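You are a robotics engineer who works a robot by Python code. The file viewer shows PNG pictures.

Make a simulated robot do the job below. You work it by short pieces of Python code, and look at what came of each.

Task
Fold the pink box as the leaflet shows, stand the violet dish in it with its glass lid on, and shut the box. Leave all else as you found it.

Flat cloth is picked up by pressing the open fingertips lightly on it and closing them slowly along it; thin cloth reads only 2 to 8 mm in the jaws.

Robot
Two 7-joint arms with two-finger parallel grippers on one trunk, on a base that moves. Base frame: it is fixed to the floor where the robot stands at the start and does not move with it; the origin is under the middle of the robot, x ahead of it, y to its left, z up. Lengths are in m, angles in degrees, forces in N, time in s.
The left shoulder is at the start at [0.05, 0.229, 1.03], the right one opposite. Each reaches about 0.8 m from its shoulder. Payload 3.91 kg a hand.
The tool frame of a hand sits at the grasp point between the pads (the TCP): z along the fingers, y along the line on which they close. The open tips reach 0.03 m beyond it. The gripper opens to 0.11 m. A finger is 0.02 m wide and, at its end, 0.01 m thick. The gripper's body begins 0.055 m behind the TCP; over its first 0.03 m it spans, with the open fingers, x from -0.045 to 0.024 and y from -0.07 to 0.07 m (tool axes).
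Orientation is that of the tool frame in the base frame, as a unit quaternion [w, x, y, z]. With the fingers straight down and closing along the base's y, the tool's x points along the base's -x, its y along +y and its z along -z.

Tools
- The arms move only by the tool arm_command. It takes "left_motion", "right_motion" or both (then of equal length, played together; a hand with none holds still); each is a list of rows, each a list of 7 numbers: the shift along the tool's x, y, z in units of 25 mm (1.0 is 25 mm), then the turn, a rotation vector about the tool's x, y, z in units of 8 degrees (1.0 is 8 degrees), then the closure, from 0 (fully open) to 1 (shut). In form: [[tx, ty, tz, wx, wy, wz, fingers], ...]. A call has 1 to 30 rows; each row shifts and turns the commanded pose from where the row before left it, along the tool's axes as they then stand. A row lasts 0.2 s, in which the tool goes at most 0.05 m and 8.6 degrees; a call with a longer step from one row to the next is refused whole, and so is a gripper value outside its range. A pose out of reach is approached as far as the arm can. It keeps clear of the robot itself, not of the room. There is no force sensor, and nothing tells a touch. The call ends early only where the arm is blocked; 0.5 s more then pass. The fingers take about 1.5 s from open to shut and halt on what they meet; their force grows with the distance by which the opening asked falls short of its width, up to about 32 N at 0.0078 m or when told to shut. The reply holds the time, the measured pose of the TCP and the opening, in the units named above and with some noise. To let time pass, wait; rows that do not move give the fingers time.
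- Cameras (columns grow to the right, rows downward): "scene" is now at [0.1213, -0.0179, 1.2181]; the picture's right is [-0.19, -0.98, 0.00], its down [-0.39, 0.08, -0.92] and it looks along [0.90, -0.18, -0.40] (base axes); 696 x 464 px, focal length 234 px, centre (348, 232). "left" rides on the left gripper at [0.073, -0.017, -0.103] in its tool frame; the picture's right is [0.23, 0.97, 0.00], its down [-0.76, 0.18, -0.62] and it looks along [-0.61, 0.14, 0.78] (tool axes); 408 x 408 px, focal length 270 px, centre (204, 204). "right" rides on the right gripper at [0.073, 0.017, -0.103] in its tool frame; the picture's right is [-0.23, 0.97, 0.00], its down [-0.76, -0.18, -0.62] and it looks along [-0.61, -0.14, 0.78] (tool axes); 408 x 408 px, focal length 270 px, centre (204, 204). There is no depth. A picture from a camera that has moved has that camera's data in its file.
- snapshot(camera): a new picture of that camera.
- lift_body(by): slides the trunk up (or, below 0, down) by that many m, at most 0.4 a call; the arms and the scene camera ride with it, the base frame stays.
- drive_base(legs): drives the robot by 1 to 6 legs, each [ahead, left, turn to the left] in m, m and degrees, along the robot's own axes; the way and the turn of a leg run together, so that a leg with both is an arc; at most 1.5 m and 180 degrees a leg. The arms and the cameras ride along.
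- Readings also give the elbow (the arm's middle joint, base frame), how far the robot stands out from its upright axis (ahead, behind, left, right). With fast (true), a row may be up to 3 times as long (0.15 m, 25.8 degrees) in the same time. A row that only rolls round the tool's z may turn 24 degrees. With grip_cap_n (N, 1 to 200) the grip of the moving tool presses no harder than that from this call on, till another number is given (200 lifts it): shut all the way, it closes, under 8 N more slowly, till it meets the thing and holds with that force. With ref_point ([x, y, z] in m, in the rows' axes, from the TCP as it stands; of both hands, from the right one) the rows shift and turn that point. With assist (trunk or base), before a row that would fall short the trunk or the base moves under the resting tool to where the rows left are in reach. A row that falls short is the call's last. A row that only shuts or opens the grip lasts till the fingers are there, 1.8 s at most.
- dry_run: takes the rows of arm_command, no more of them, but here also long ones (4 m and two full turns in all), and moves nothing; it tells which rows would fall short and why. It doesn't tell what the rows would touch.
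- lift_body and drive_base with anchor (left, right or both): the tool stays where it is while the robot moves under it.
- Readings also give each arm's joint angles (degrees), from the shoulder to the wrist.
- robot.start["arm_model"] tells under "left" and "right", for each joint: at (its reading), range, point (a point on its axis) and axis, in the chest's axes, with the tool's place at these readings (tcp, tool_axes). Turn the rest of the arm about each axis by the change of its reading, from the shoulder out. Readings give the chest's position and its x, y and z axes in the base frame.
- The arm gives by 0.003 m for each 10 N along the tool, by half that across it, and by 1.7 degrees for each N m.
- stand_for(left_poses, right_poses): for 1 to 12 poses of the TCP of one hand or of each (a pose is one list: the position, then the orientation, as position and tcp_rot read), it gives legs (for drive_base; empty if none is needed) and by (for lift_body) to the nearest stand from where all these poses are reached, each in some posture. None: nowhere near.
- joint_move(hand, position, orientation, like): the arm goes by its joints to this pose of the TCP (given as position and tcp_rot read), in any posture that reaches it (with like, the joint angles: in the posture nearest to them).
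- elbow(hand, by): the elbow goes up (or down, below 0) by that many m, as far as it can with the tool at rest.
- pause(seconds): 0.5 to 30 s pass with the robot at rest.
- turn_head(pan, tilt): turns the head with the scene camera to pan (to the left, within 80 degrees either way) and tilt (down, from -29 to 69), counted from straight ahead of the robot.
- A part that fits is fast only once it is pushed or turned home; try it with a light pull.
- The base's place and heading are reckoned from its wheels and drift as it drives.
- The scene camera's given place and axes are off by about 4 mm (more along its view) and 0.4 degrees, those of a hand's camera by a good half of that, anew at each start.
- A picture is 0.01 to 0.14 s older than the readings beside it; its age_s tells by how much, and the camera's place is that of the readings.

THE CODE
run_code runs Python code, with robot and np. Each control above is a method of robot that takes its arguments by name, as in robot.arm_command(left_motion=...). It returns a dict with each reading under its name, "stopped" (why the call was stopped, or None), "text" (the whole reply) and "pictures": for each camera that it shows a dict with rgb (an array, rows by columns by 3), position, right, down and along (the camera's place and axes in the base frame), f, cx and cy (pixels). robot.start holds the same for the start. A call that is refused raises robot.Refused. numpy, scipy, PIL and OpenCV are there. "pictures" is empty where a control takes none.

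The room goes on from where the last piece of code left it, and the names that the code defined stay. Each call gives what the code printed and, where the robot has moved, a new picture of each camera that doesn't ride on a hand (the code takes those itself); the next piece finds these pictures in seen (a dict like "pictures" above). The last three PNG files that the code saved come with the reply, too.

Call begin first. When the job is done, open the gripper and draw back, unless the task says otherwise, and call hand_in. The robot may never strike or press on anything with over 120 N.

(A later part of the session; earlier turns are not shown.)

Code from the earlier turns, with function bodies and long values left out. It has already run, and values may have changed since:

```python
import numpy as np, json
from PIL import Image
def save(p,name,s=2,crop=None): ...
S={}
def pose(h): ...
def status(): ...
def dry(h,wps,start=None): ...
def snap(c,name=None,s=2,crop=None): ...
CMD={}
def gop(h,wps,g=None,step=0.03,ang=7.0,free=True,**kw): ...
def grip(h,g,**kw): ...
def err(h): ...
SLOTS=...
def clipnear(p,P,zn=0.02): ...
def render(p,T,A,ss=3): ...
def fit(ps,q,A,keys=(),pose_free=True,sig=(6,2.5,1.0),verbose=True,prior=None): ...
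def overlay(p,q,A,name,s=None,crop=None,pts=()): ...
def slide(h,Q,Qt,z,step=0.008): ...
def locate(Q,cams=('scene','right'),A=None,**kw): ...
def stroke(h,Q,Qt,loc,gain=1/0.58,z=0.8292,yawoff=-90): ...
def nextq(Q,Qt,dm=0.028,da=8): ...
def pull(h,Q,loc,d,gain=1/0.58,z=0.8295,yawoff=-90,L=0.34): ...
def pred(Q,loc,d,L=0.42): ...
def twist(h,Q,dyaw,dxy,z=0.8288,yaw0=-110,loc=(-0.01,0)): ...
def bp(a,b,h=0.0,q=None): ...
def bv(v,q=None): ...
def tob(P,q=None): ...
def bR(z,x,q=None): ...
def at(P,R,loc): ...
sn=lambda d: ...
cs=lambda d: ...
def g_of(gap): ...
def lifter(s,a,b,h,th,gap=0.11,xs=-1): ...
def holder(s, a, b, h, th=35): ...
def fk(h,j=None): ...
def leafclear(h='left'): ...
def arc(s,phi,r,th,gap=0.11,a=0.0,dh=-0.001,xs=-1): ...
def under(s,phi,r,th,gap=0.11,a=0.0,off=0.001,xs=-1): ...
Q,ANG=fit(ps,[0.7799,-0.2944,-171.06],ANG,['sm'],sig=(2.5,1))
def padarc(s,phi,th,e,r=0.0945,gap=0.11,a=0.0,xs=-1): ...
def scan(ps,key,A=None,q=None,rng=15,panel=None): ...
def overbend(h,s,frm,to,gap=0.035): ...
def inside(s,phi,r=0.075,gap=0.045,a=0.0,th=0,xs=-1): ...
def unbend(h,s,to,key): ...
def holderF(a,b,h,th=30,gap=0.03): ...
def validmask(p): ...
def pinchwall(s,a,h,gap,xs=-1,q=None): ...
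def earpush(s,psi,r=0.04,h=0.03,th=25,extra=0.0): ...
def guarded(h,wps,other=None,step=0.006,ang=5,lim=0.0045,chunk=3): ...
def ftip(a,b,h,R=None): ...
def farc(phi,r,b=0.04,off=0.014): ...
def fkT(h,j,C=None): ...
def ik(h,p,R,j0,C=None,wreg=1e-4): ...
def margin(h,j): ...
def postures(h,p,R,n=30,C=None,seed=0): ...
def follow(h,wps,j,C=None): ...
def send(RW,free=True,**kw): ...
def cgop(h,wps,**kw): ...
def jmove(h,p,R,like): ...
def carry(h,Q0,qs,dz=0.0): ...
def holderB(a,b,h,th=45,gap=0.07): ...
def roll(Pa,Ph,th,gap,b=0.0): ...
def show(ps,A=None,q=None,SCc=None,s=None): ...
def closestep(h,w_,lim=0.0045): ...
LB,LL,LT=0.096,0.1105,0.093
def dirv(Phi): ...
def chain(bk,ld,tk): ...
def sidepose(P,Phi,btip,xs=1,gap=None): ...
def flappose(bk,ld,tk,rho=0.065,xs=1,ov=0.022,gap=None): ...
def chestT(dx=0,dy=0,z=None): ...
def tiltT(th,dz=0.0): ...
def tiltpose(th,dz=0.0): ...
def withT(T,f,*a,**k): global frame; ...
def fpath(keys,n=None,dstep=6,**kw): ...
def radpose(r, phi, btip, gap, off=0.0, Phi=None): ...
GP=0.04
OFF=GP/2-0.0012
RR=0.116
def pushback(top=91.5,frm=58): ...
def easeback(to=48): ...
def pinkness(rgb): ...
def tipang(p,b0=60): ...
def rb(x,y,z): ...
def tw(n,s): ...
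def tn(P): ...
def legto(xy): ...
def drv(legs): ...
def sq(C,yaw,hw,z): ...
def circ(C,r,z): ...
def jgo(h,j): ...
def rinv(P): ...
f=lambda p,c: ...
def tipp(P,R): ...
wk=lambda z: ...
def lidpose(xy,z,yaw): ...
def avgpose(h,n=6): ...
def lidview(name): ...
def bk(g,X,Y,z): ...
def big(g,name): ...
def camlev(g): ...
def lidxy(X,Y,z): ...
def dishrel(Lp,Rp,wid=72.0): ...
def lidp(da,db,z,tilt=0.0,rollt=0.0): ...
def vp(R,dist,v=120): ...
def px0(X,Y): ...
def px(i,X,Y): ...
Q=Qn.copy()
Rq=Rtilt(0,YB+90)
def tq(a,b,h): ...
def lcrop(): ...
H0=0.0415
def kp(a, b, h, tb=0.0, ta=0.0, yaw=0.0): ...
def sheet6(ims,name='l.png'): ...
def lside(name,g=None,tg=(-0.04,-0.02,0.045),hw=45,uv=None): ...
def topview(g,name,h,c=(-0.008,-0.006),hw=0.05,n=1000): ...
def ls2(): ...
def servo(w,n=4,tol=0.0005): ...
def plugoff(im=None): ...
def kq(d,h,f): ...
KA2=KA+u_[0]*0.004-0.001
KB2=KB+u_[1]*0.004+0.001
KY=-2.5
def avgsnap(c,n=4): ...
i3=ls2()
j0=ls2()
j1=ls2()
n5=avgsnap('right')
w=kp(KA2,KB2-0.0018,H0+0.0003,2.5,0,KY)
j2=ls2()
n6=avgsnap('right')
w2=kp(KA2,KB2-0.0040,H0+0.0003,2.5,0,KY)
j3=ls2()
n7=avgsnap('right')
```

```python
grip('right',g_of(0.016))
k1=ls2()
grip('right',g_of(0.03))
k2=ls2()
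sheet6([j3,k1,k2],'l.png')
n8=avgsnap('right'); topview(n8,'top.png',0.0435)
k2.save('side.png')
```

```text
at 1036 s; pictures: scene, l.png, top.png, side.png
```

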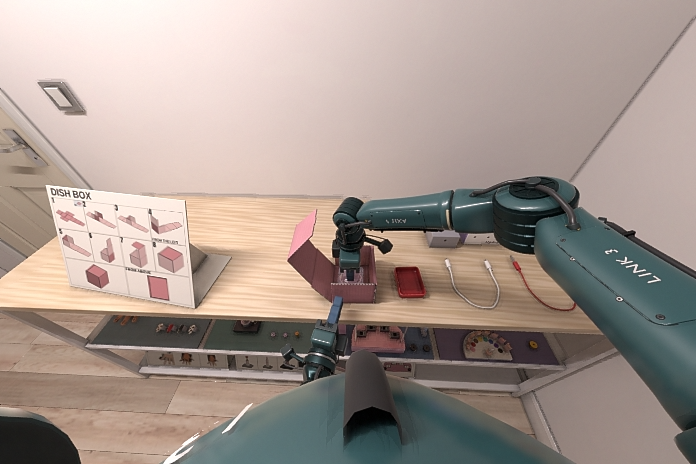

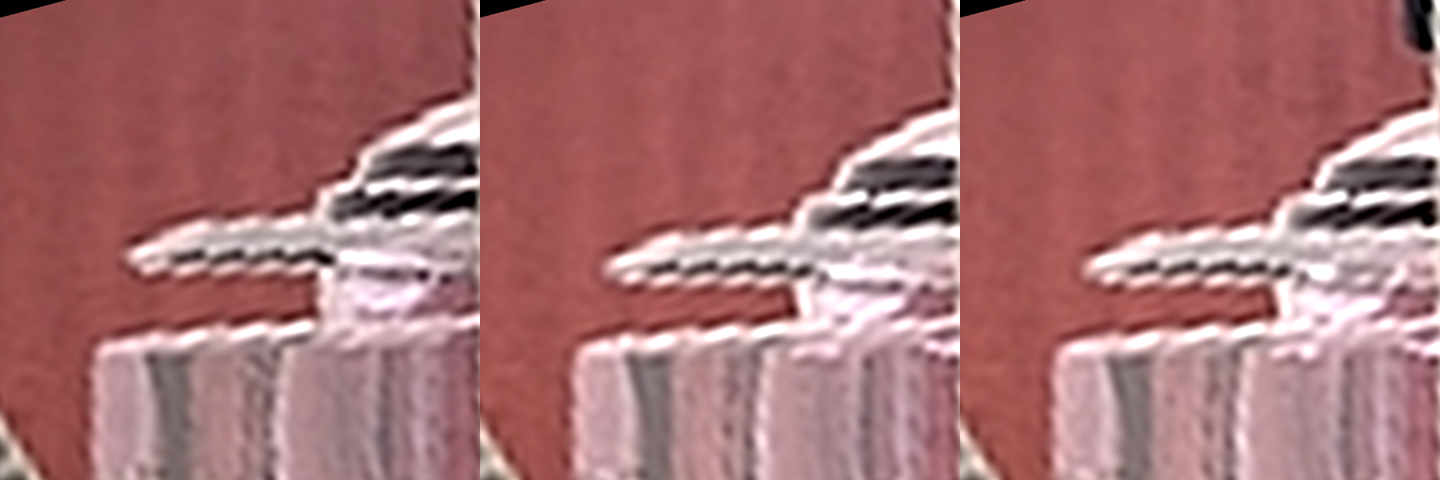

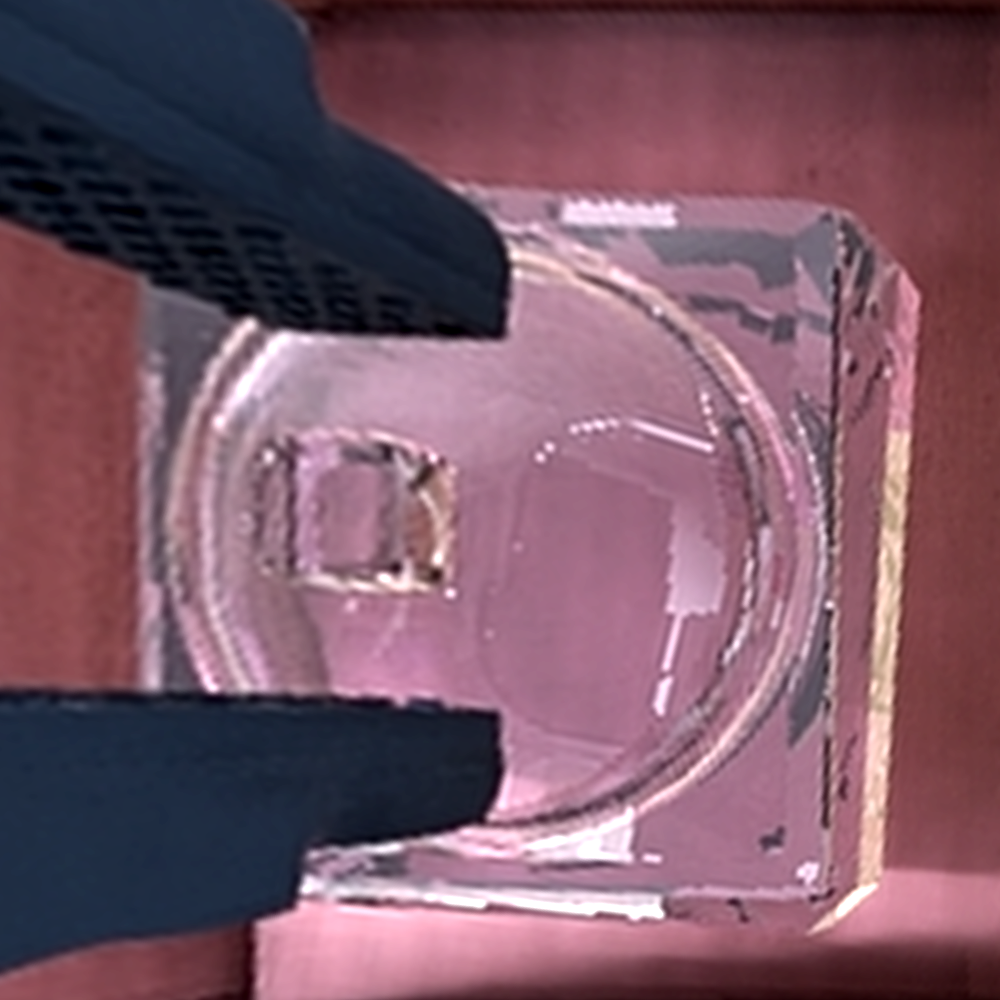

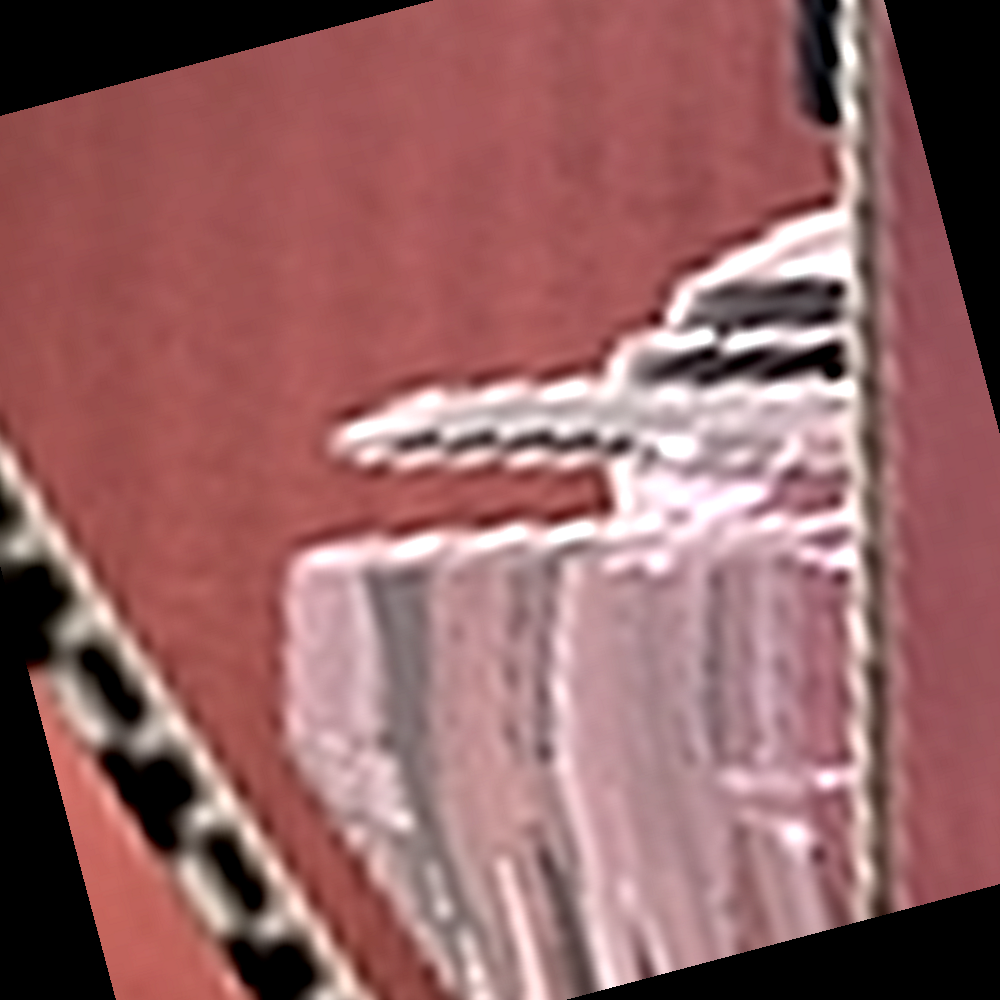

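```python
grip('right',1.0,grip_cap_n=20)
k3=ls2()
w=kp(KA2,KB2-0.0040,H0-0.0004,0,0,KY); w2=kp(KA2,KB2-0.0040,H0-0.0016,0,0,KY)
gop('right',[w,w2],step=0.002,ang=1.5,free=False)
print(np.round((pose('right')[0]-w2[0])*1000,1),S['right_finger_gap'])
k4=ls2()
sheet6([k2,k3,k4],'l.png')
n9=avgsnap('right'); topview(n9,'top.png',0.0435)
k4.save('side.png')
```

```text
[ 1.1 -0.9  0.5] 0.0113
at 1038 s; pictures: scene, l.png, top.png, side.png
```

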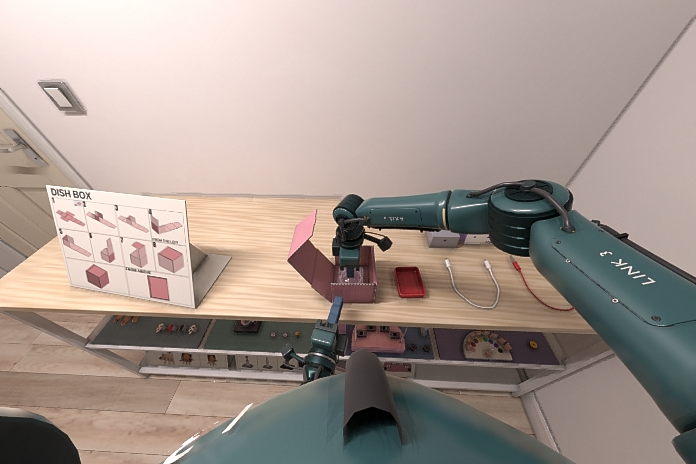

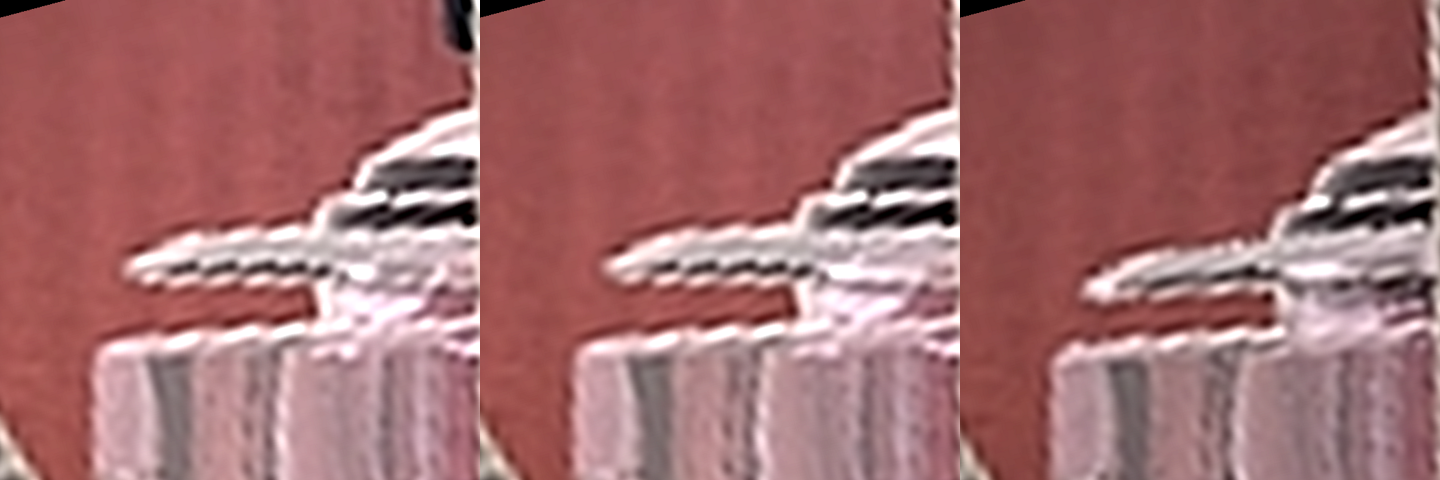

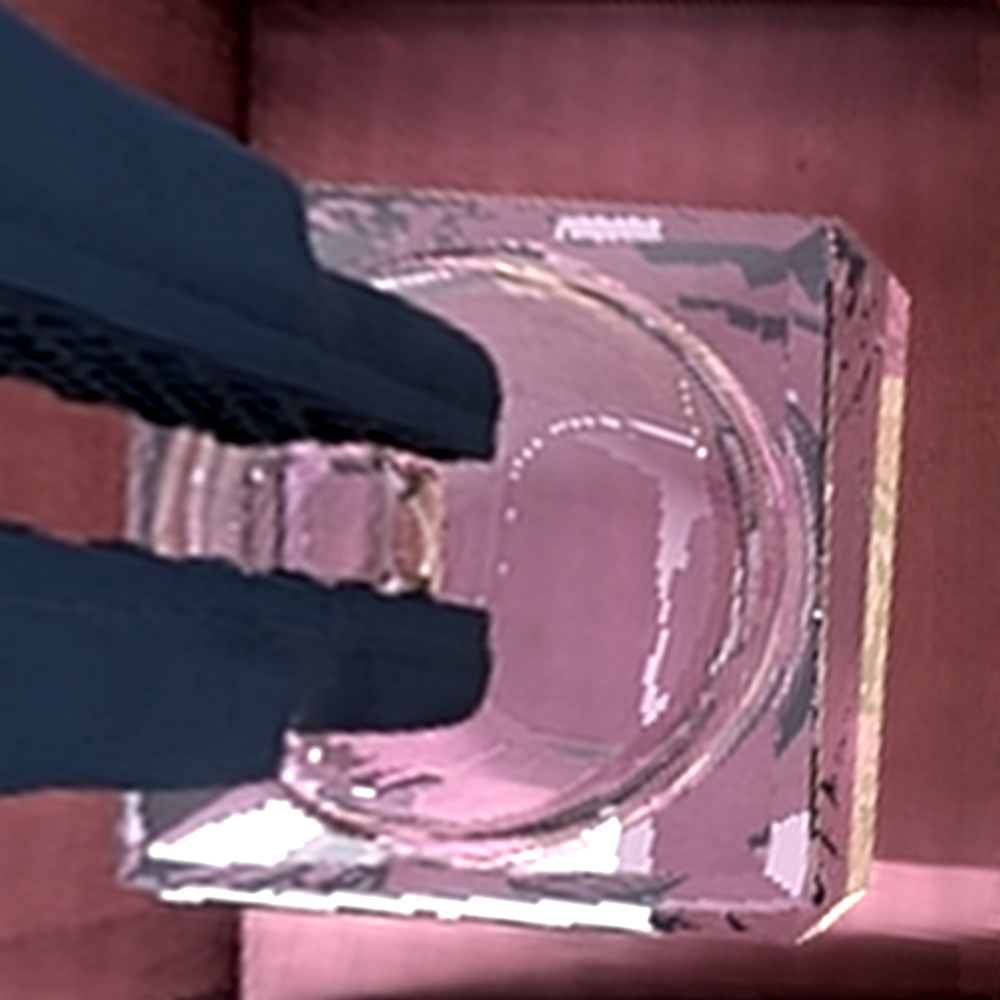

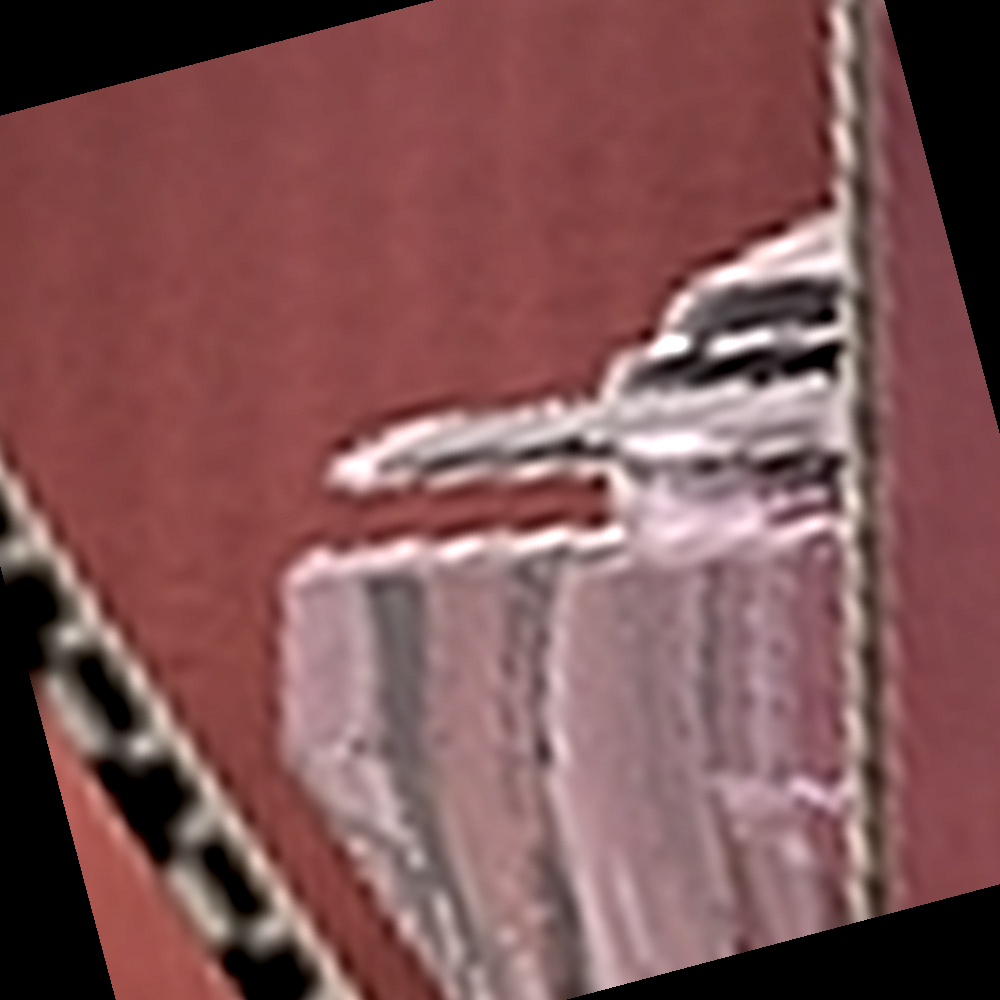

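```python
w2=kp(KA2,KB2-0.0040,H0-0.0045,0,0,KY)
gop('right',[w2,w2],step=0.002,ang=1.5,free=False)
print(np.round((pose('right')[0]-w2[0])*1000,1),S['right_finger_gap'])
k5=ls2()
w2=kp(KA2,KB2-0.0040,H0-0.003,0,0,KY)
gop('right',[w2],step=0.002,ang=1.5,free=False)
grip('right',g_of(0.016)); grip('right',g_of(0.03))
k6=ls2()
sheet6([k4,k5,k6],'l.png')
n10=avgsnap('right'); topview(n10,'top.png',0.0435)
k6.save('side.png')
```

```text
[ 1.1 -0.5  3.4] 0.0113
at 1040 s; pictures: scene, l.png, top.png, side.png
```

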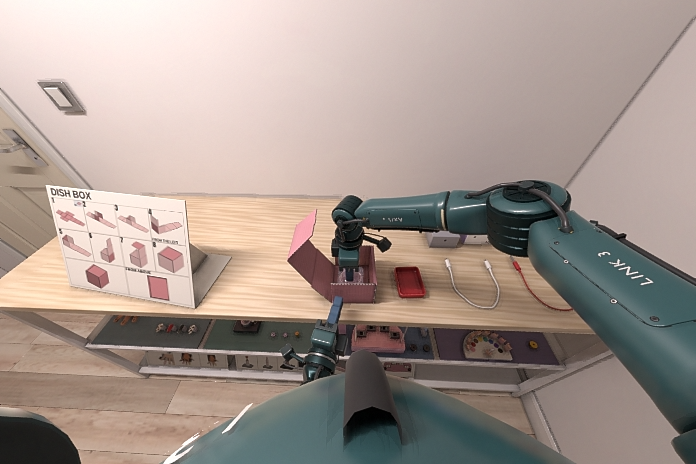

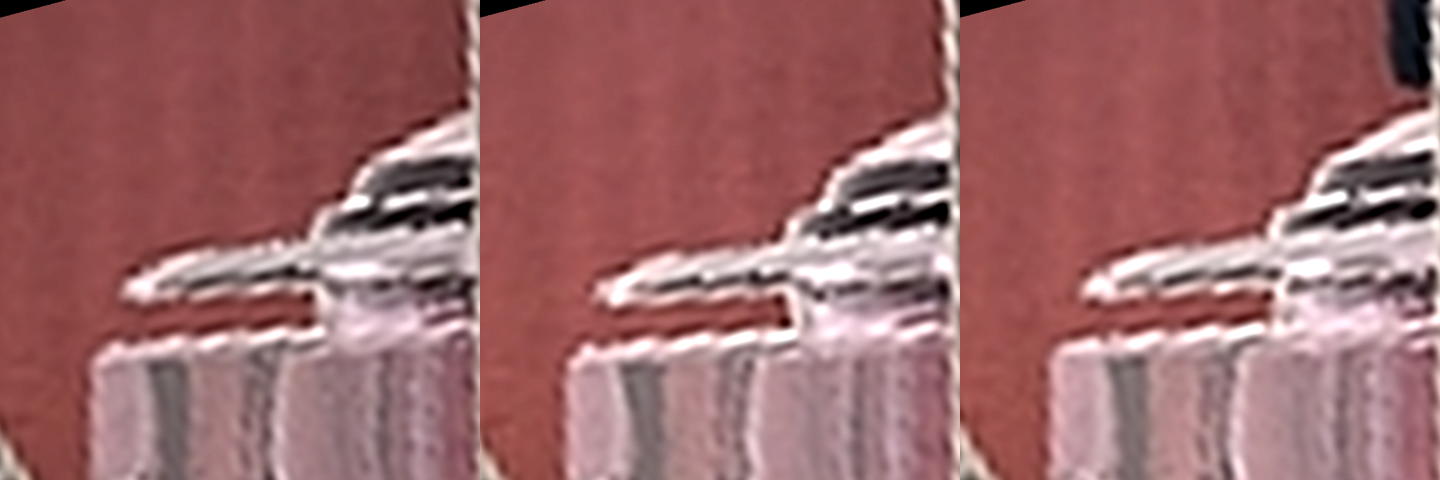

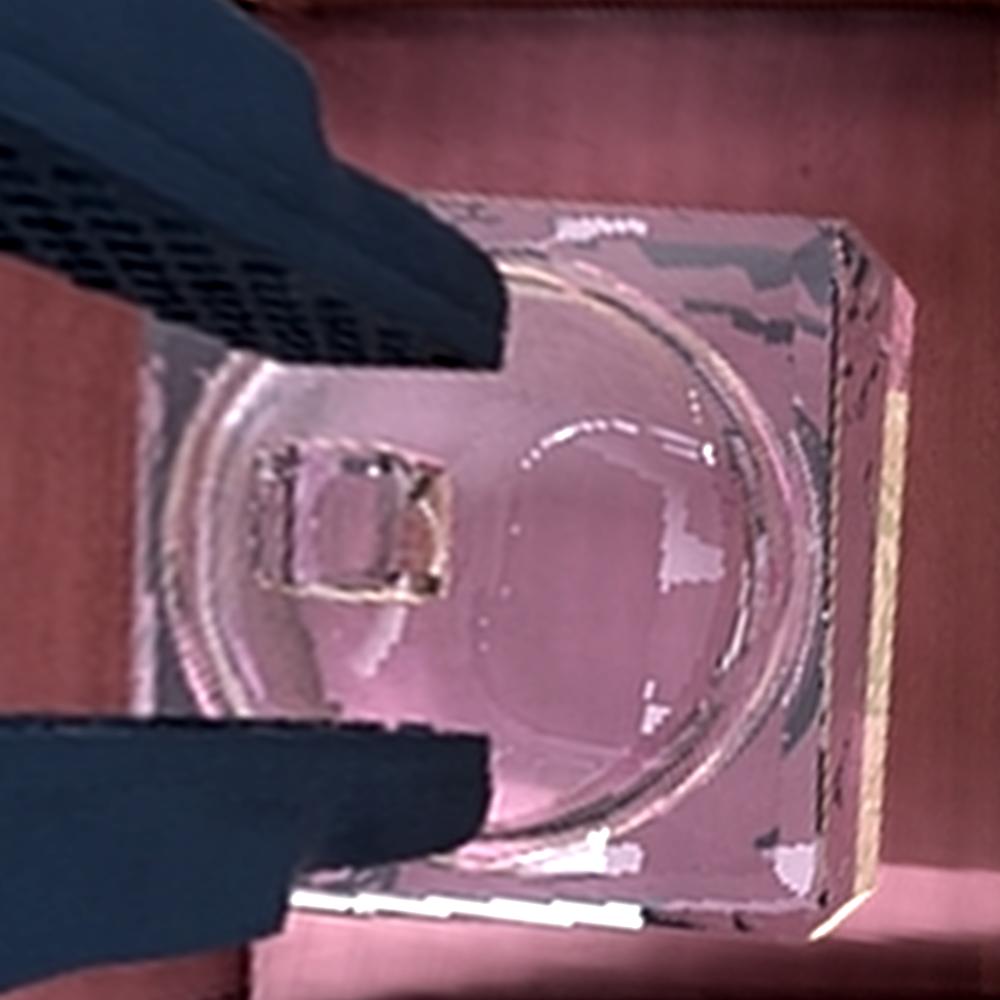

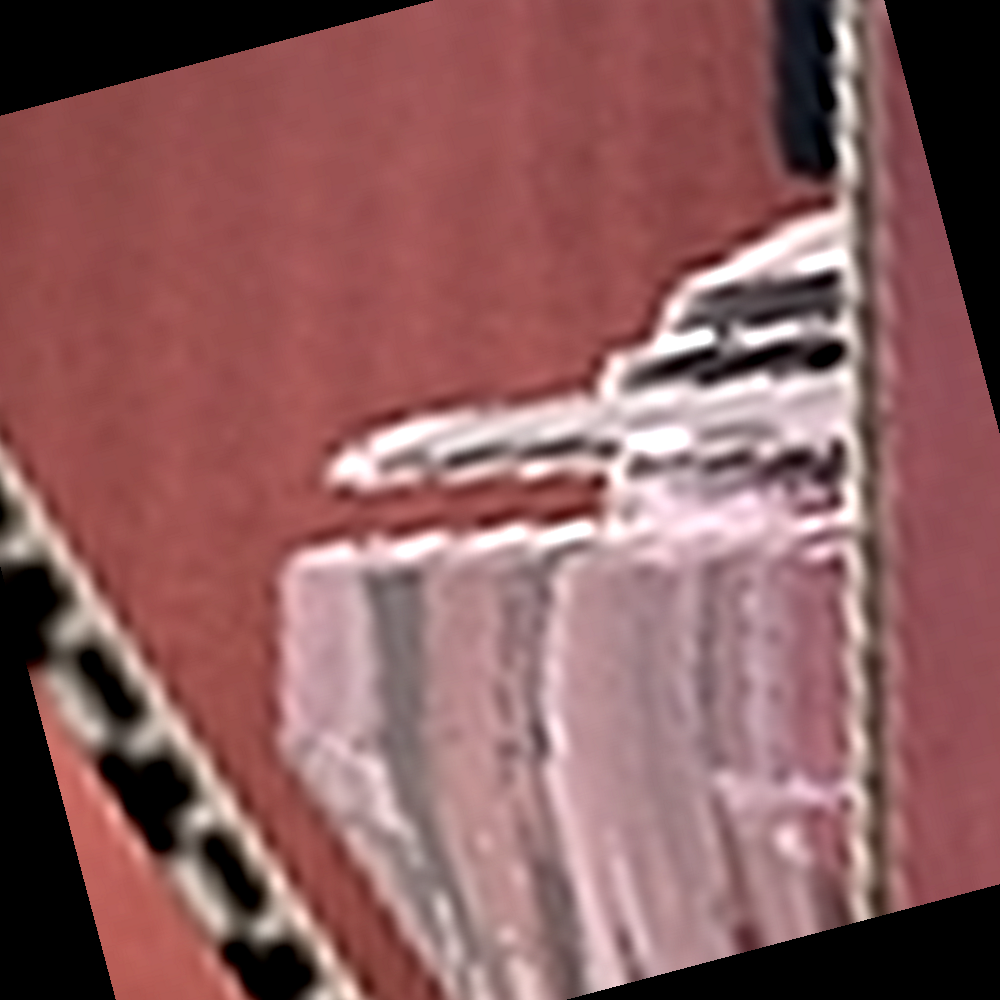

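```python
p,R=CMD['right']
gop('right',[(p+[0,0,0.03],R)],step=0.008,free=False)
gop('right',[(p+[0,0,0.08],R)],step=0.015,free=False)
k7=ls2(); k7.save('side.png')
n11=avgsnap('right'); save(n11,'r.png',2.5)
import glob,os
print(sorted(glob.glob('*.png')))
print(RR,GP,OFF,ANG)
```

```text
['a.png', 'b.png', 'c.png', 'l.png', 'l2.png', 'm.png', 'm2.png', 'm3.png', 'ma.png', 'mb.png', 'mh.png', 'ms.png', 'o.png', 'o2.png', 'r.png', 'r1.png', 'r2.png', 'r3.png', 'rect.png', 'rectA.png', 'rectB.png', 'rectC.png', 's.png', 's1.png', 'sheet.png', 'side.png', 'top.png']
0.116 0.04 0.0188 {'sp': 90.5, 'sm': 88.5, 'ep': 89.5, 'em': 89, 'front': 90, 'rim': 90, 'inner': 90, 'back': 57, 'lid': 9.5, 'tuck': 67.5}
at 1043 s; pictures: scene, side.png, r.png
```

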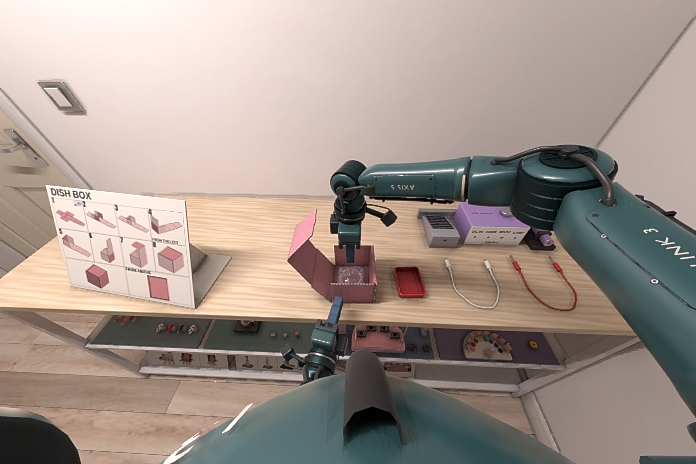

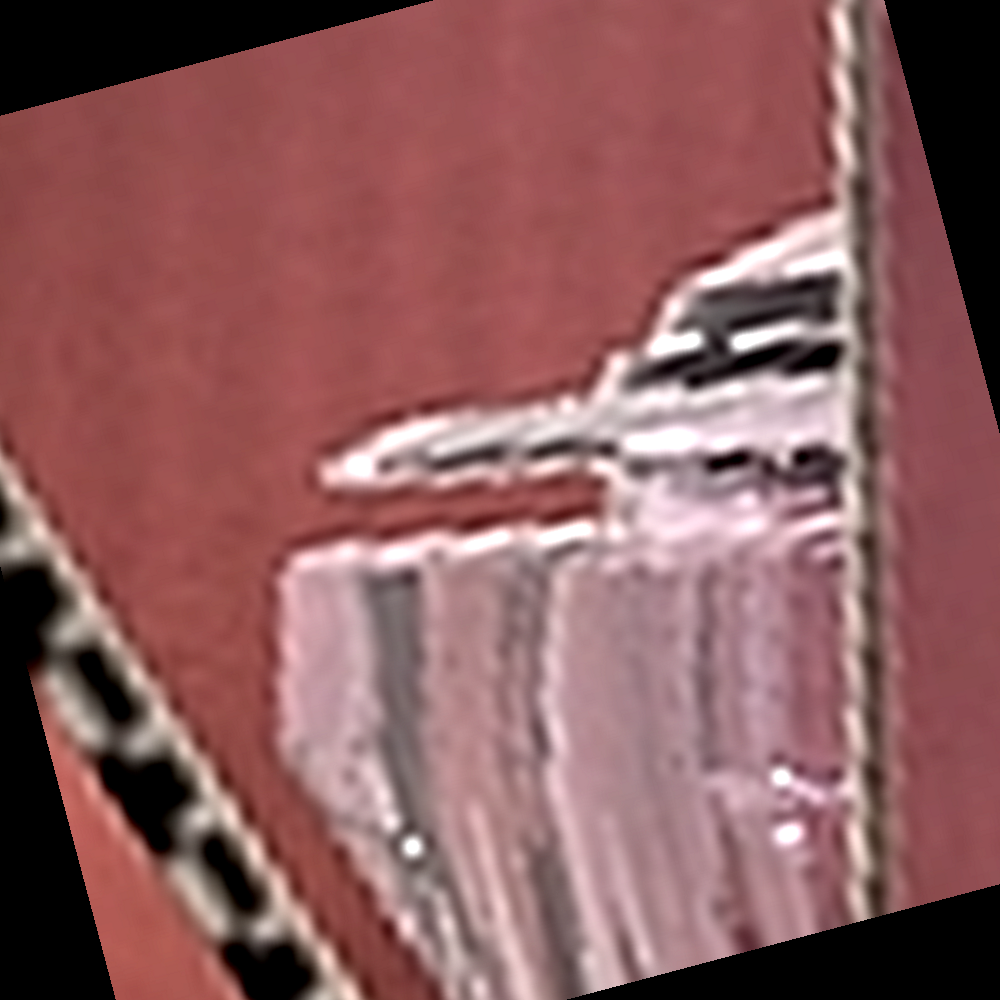

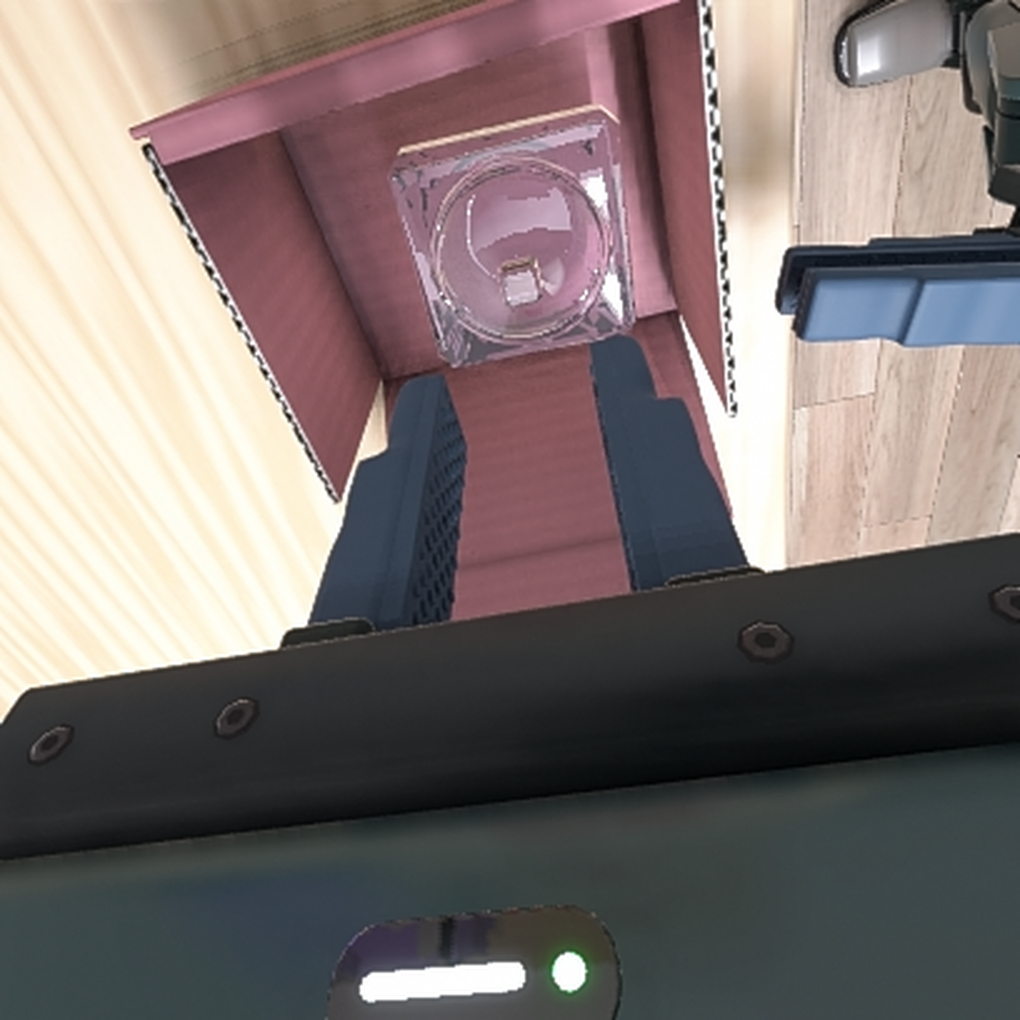

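```python
print(os.getcwd())
for f in sorted(glob.glob('*.png'),key=os.path.getmtime): print(f,Image.open(f).size)
s=avgsnap('scene',4)
save(s,'s.png',6,(35,175,215,315))
print(SLOTS,LB,LL,LT)
```

```text
/workdir/runs/start0
s1.png (1392, 928)
rect.png (1400, 1175)
rectC.png (1400, 671)
rectA.png (1400, 709)
rectB.png (1400, 709)
o2.png (1260, 1120)
ma.png (960, 390)
mb.png (960, 390)
o.png (1400, 979)
m2.png (1020, 700)
m3.png (1020, 700)
sheet.png (1590, 530)
m.png (1140, 660)
c.png (1000, 600)
b.png (750, 780)
a.png (1260, 1080)
s.png (1020, 840)
r3.png (1260, 1085)
r1.png (1050, 1050)
ms.png (1200, 1020)
mh.png (1468, 504)
l2.png (816, 816)
r2.png (1000, 1000)
l.png (1440, 480)
top.png (1000, 1000)
side.png (1000, 1000)
r.png (1020, 1020)
[[(0.051, 0.018), (0.0555, 0.018), (0.0555, 0.055), (0.051, 0.055)], [(0.051, -0.018), (0.0555, -0.018), (0.0555, -0.055), (0.051, -0.055)], [(0.047, -0.0135), (0.0515, -0.0135), (0.0515, 0.0135), (0.047, 0.0135)]] 0.096 0.1105 0.093
at 1043 s; pictures: s.png
```

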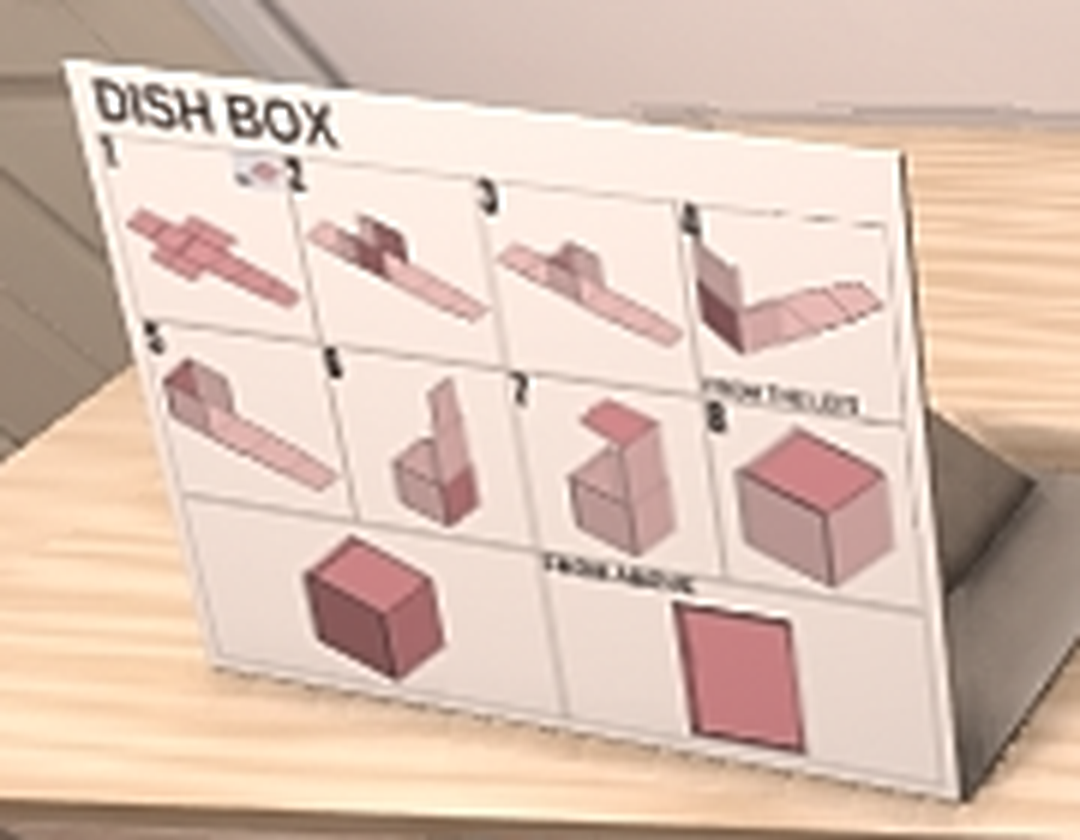

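View /workdir/runs/start0/rect.png

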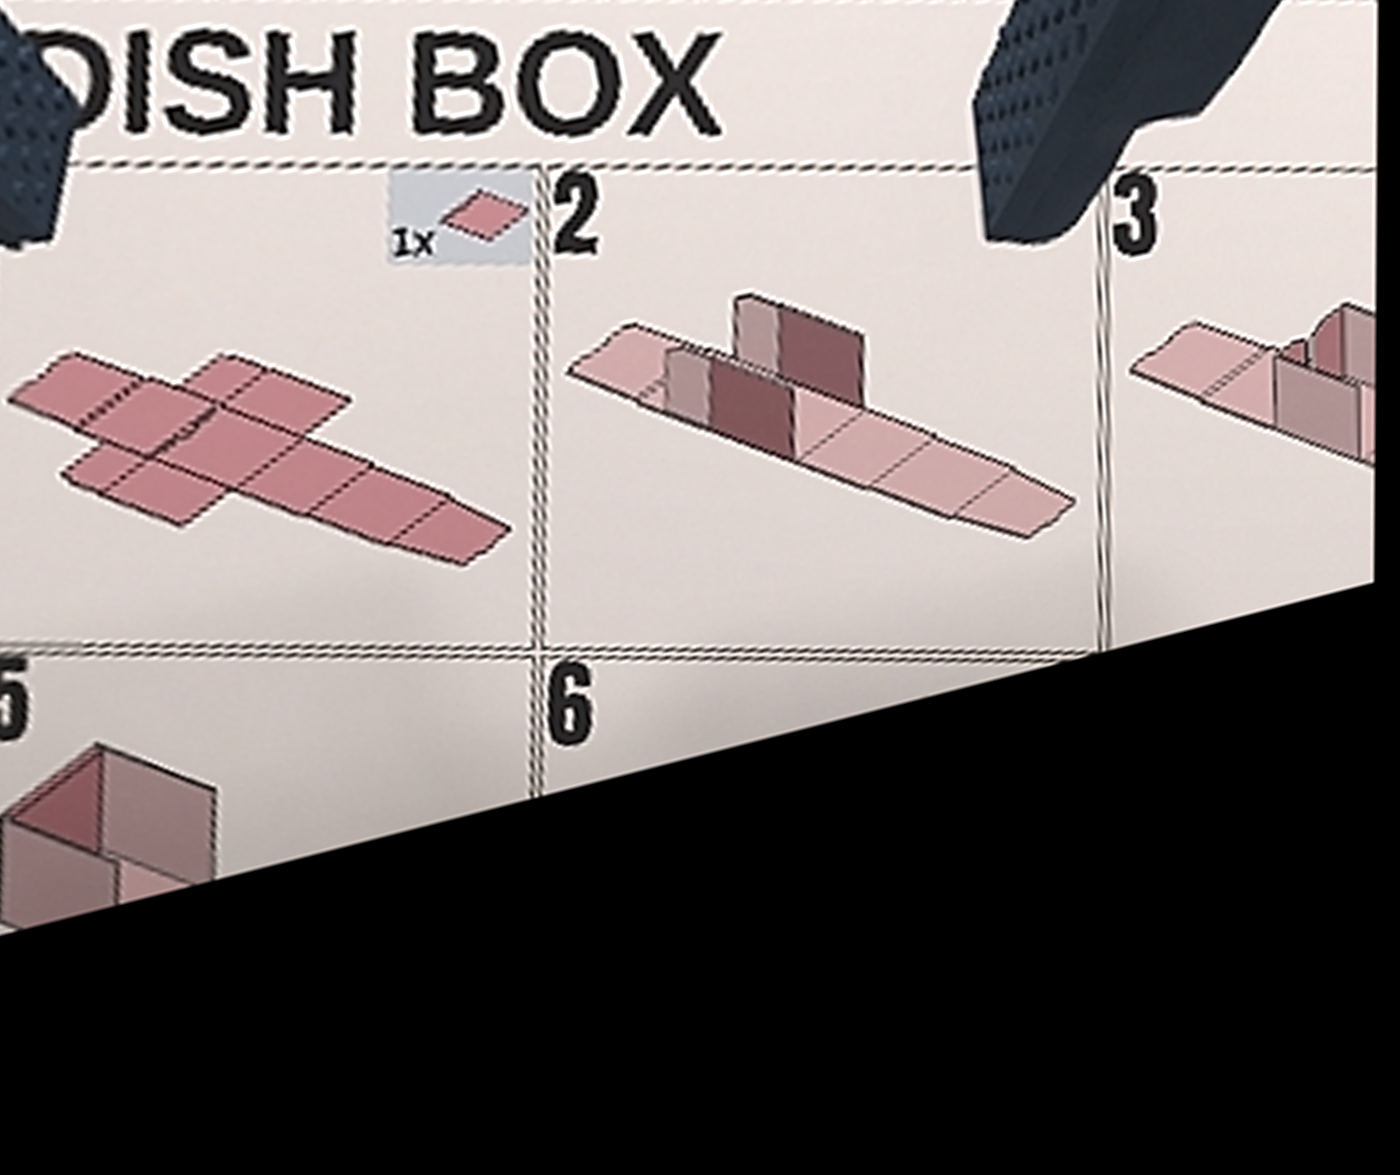

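View /workdir/runs/start0/rectC.png

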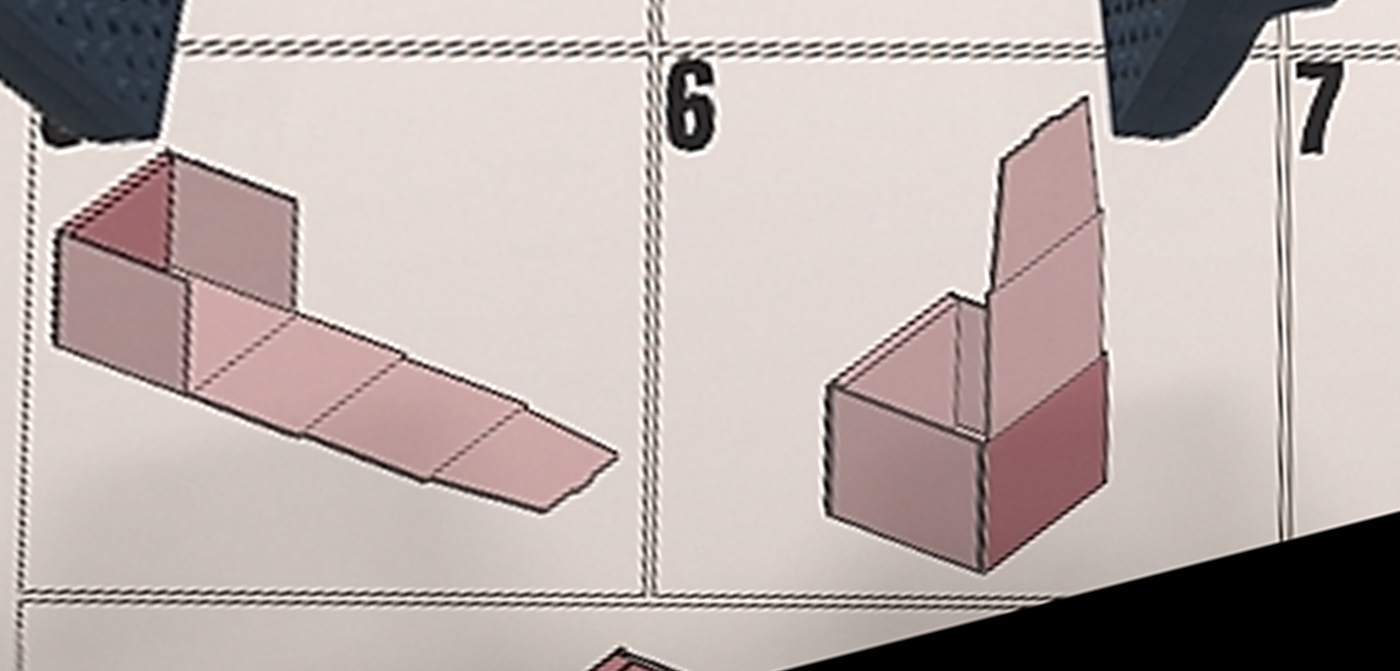

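View /workdir/runs/start0/o.png

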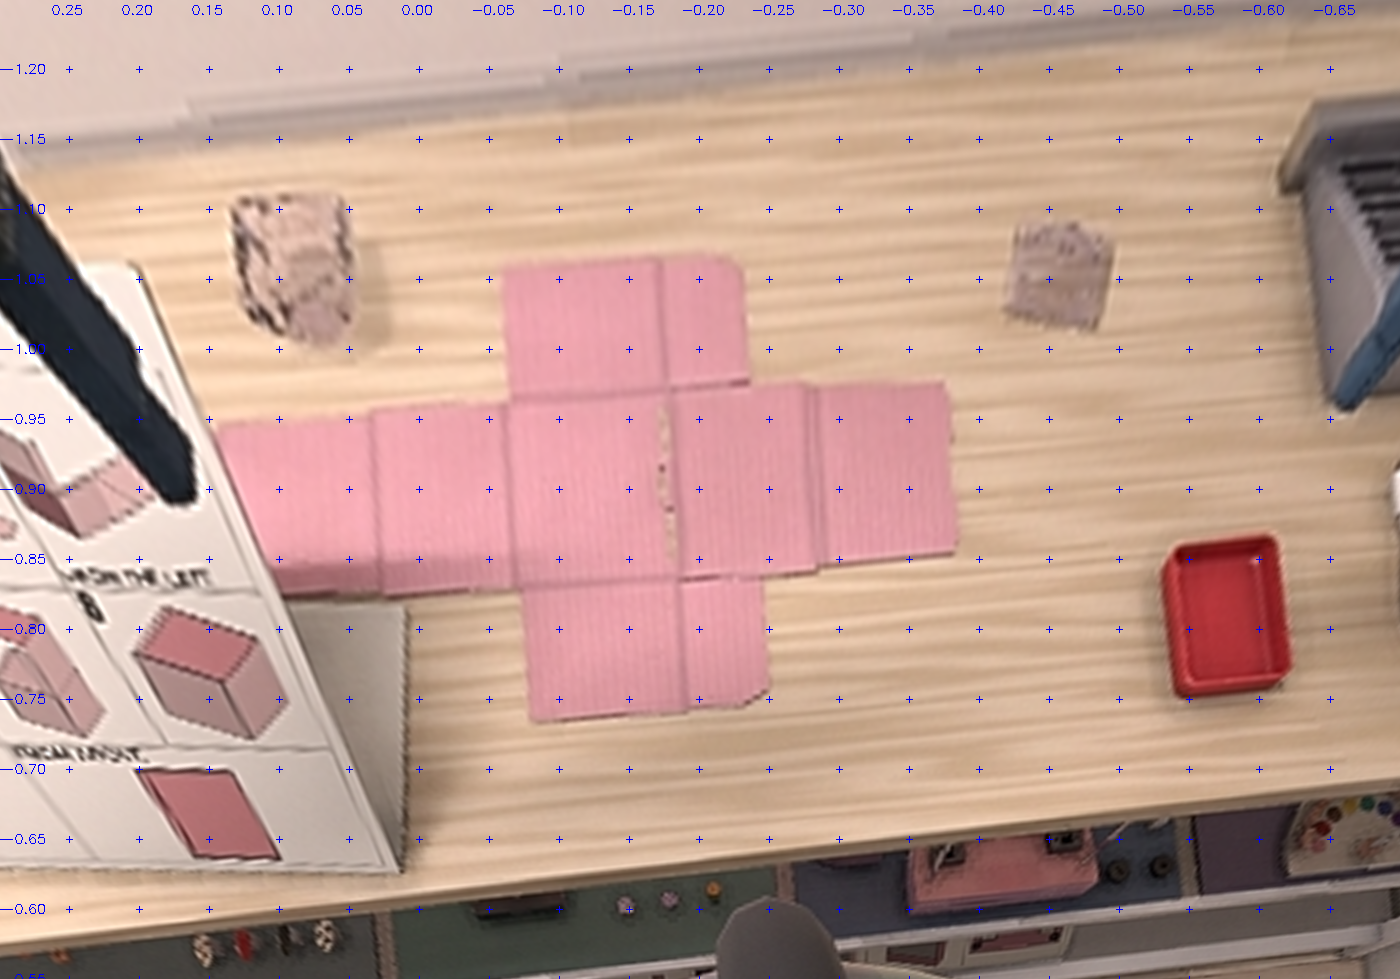

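```python
cgop('right',[(bp(0.03,-0.01,0.20),Rq),(bp(0.12,-0.01,0.24),Rq)],step=0.02)
pl,Rl=CMD['left']
w1=(pl+bv((0,-0.03,0)),Rl)
w2=sidepose(np.array([-0.10,0.16]),150,-0.14,-1)
print(dry('left',[w1,w2]))
cgop('left',[w1,w2],step=0.02)
status()
ps=[avgsnap('scene',3),snap('right'),snap('left')]
q,A=fit(ps,Q,ANG,keys=('back','lid','tuck'))
show(ps,A,q)
print(tob(pose('left')[0]))
```

```text
every row is in reach
left [ 0.5929 -0.3343  0.9627] z [0.988 0.157 0.001] y [-0.08   0.496  0.865] gap 0.01 j [4.4, 33.8, -72.6, 121.1, -76.3, -75.3, 30.5]
right [ 0.7839 -0.5265  1.0404] z [ 0.002 -0.001 -1.   ] y [-0.988 -0.152 -0.001] gap 0.0303 j [97.6, 28.6, -104.4, 87.2, -82.9, 79.7, 147.1]
base [0.2669, -0.4808, 9.0] chest [0.2631, -0.4834, 1.2496] t 1047.1
fit [  0.7755  -0.407  -82.1301] {'back': 57.6, 'lid': 9.1, 'tuck': 68.9}
[-0.0994 -0.1706  0.1607]
at 1047 s; pictures: scene, ms.png, mh.png
```

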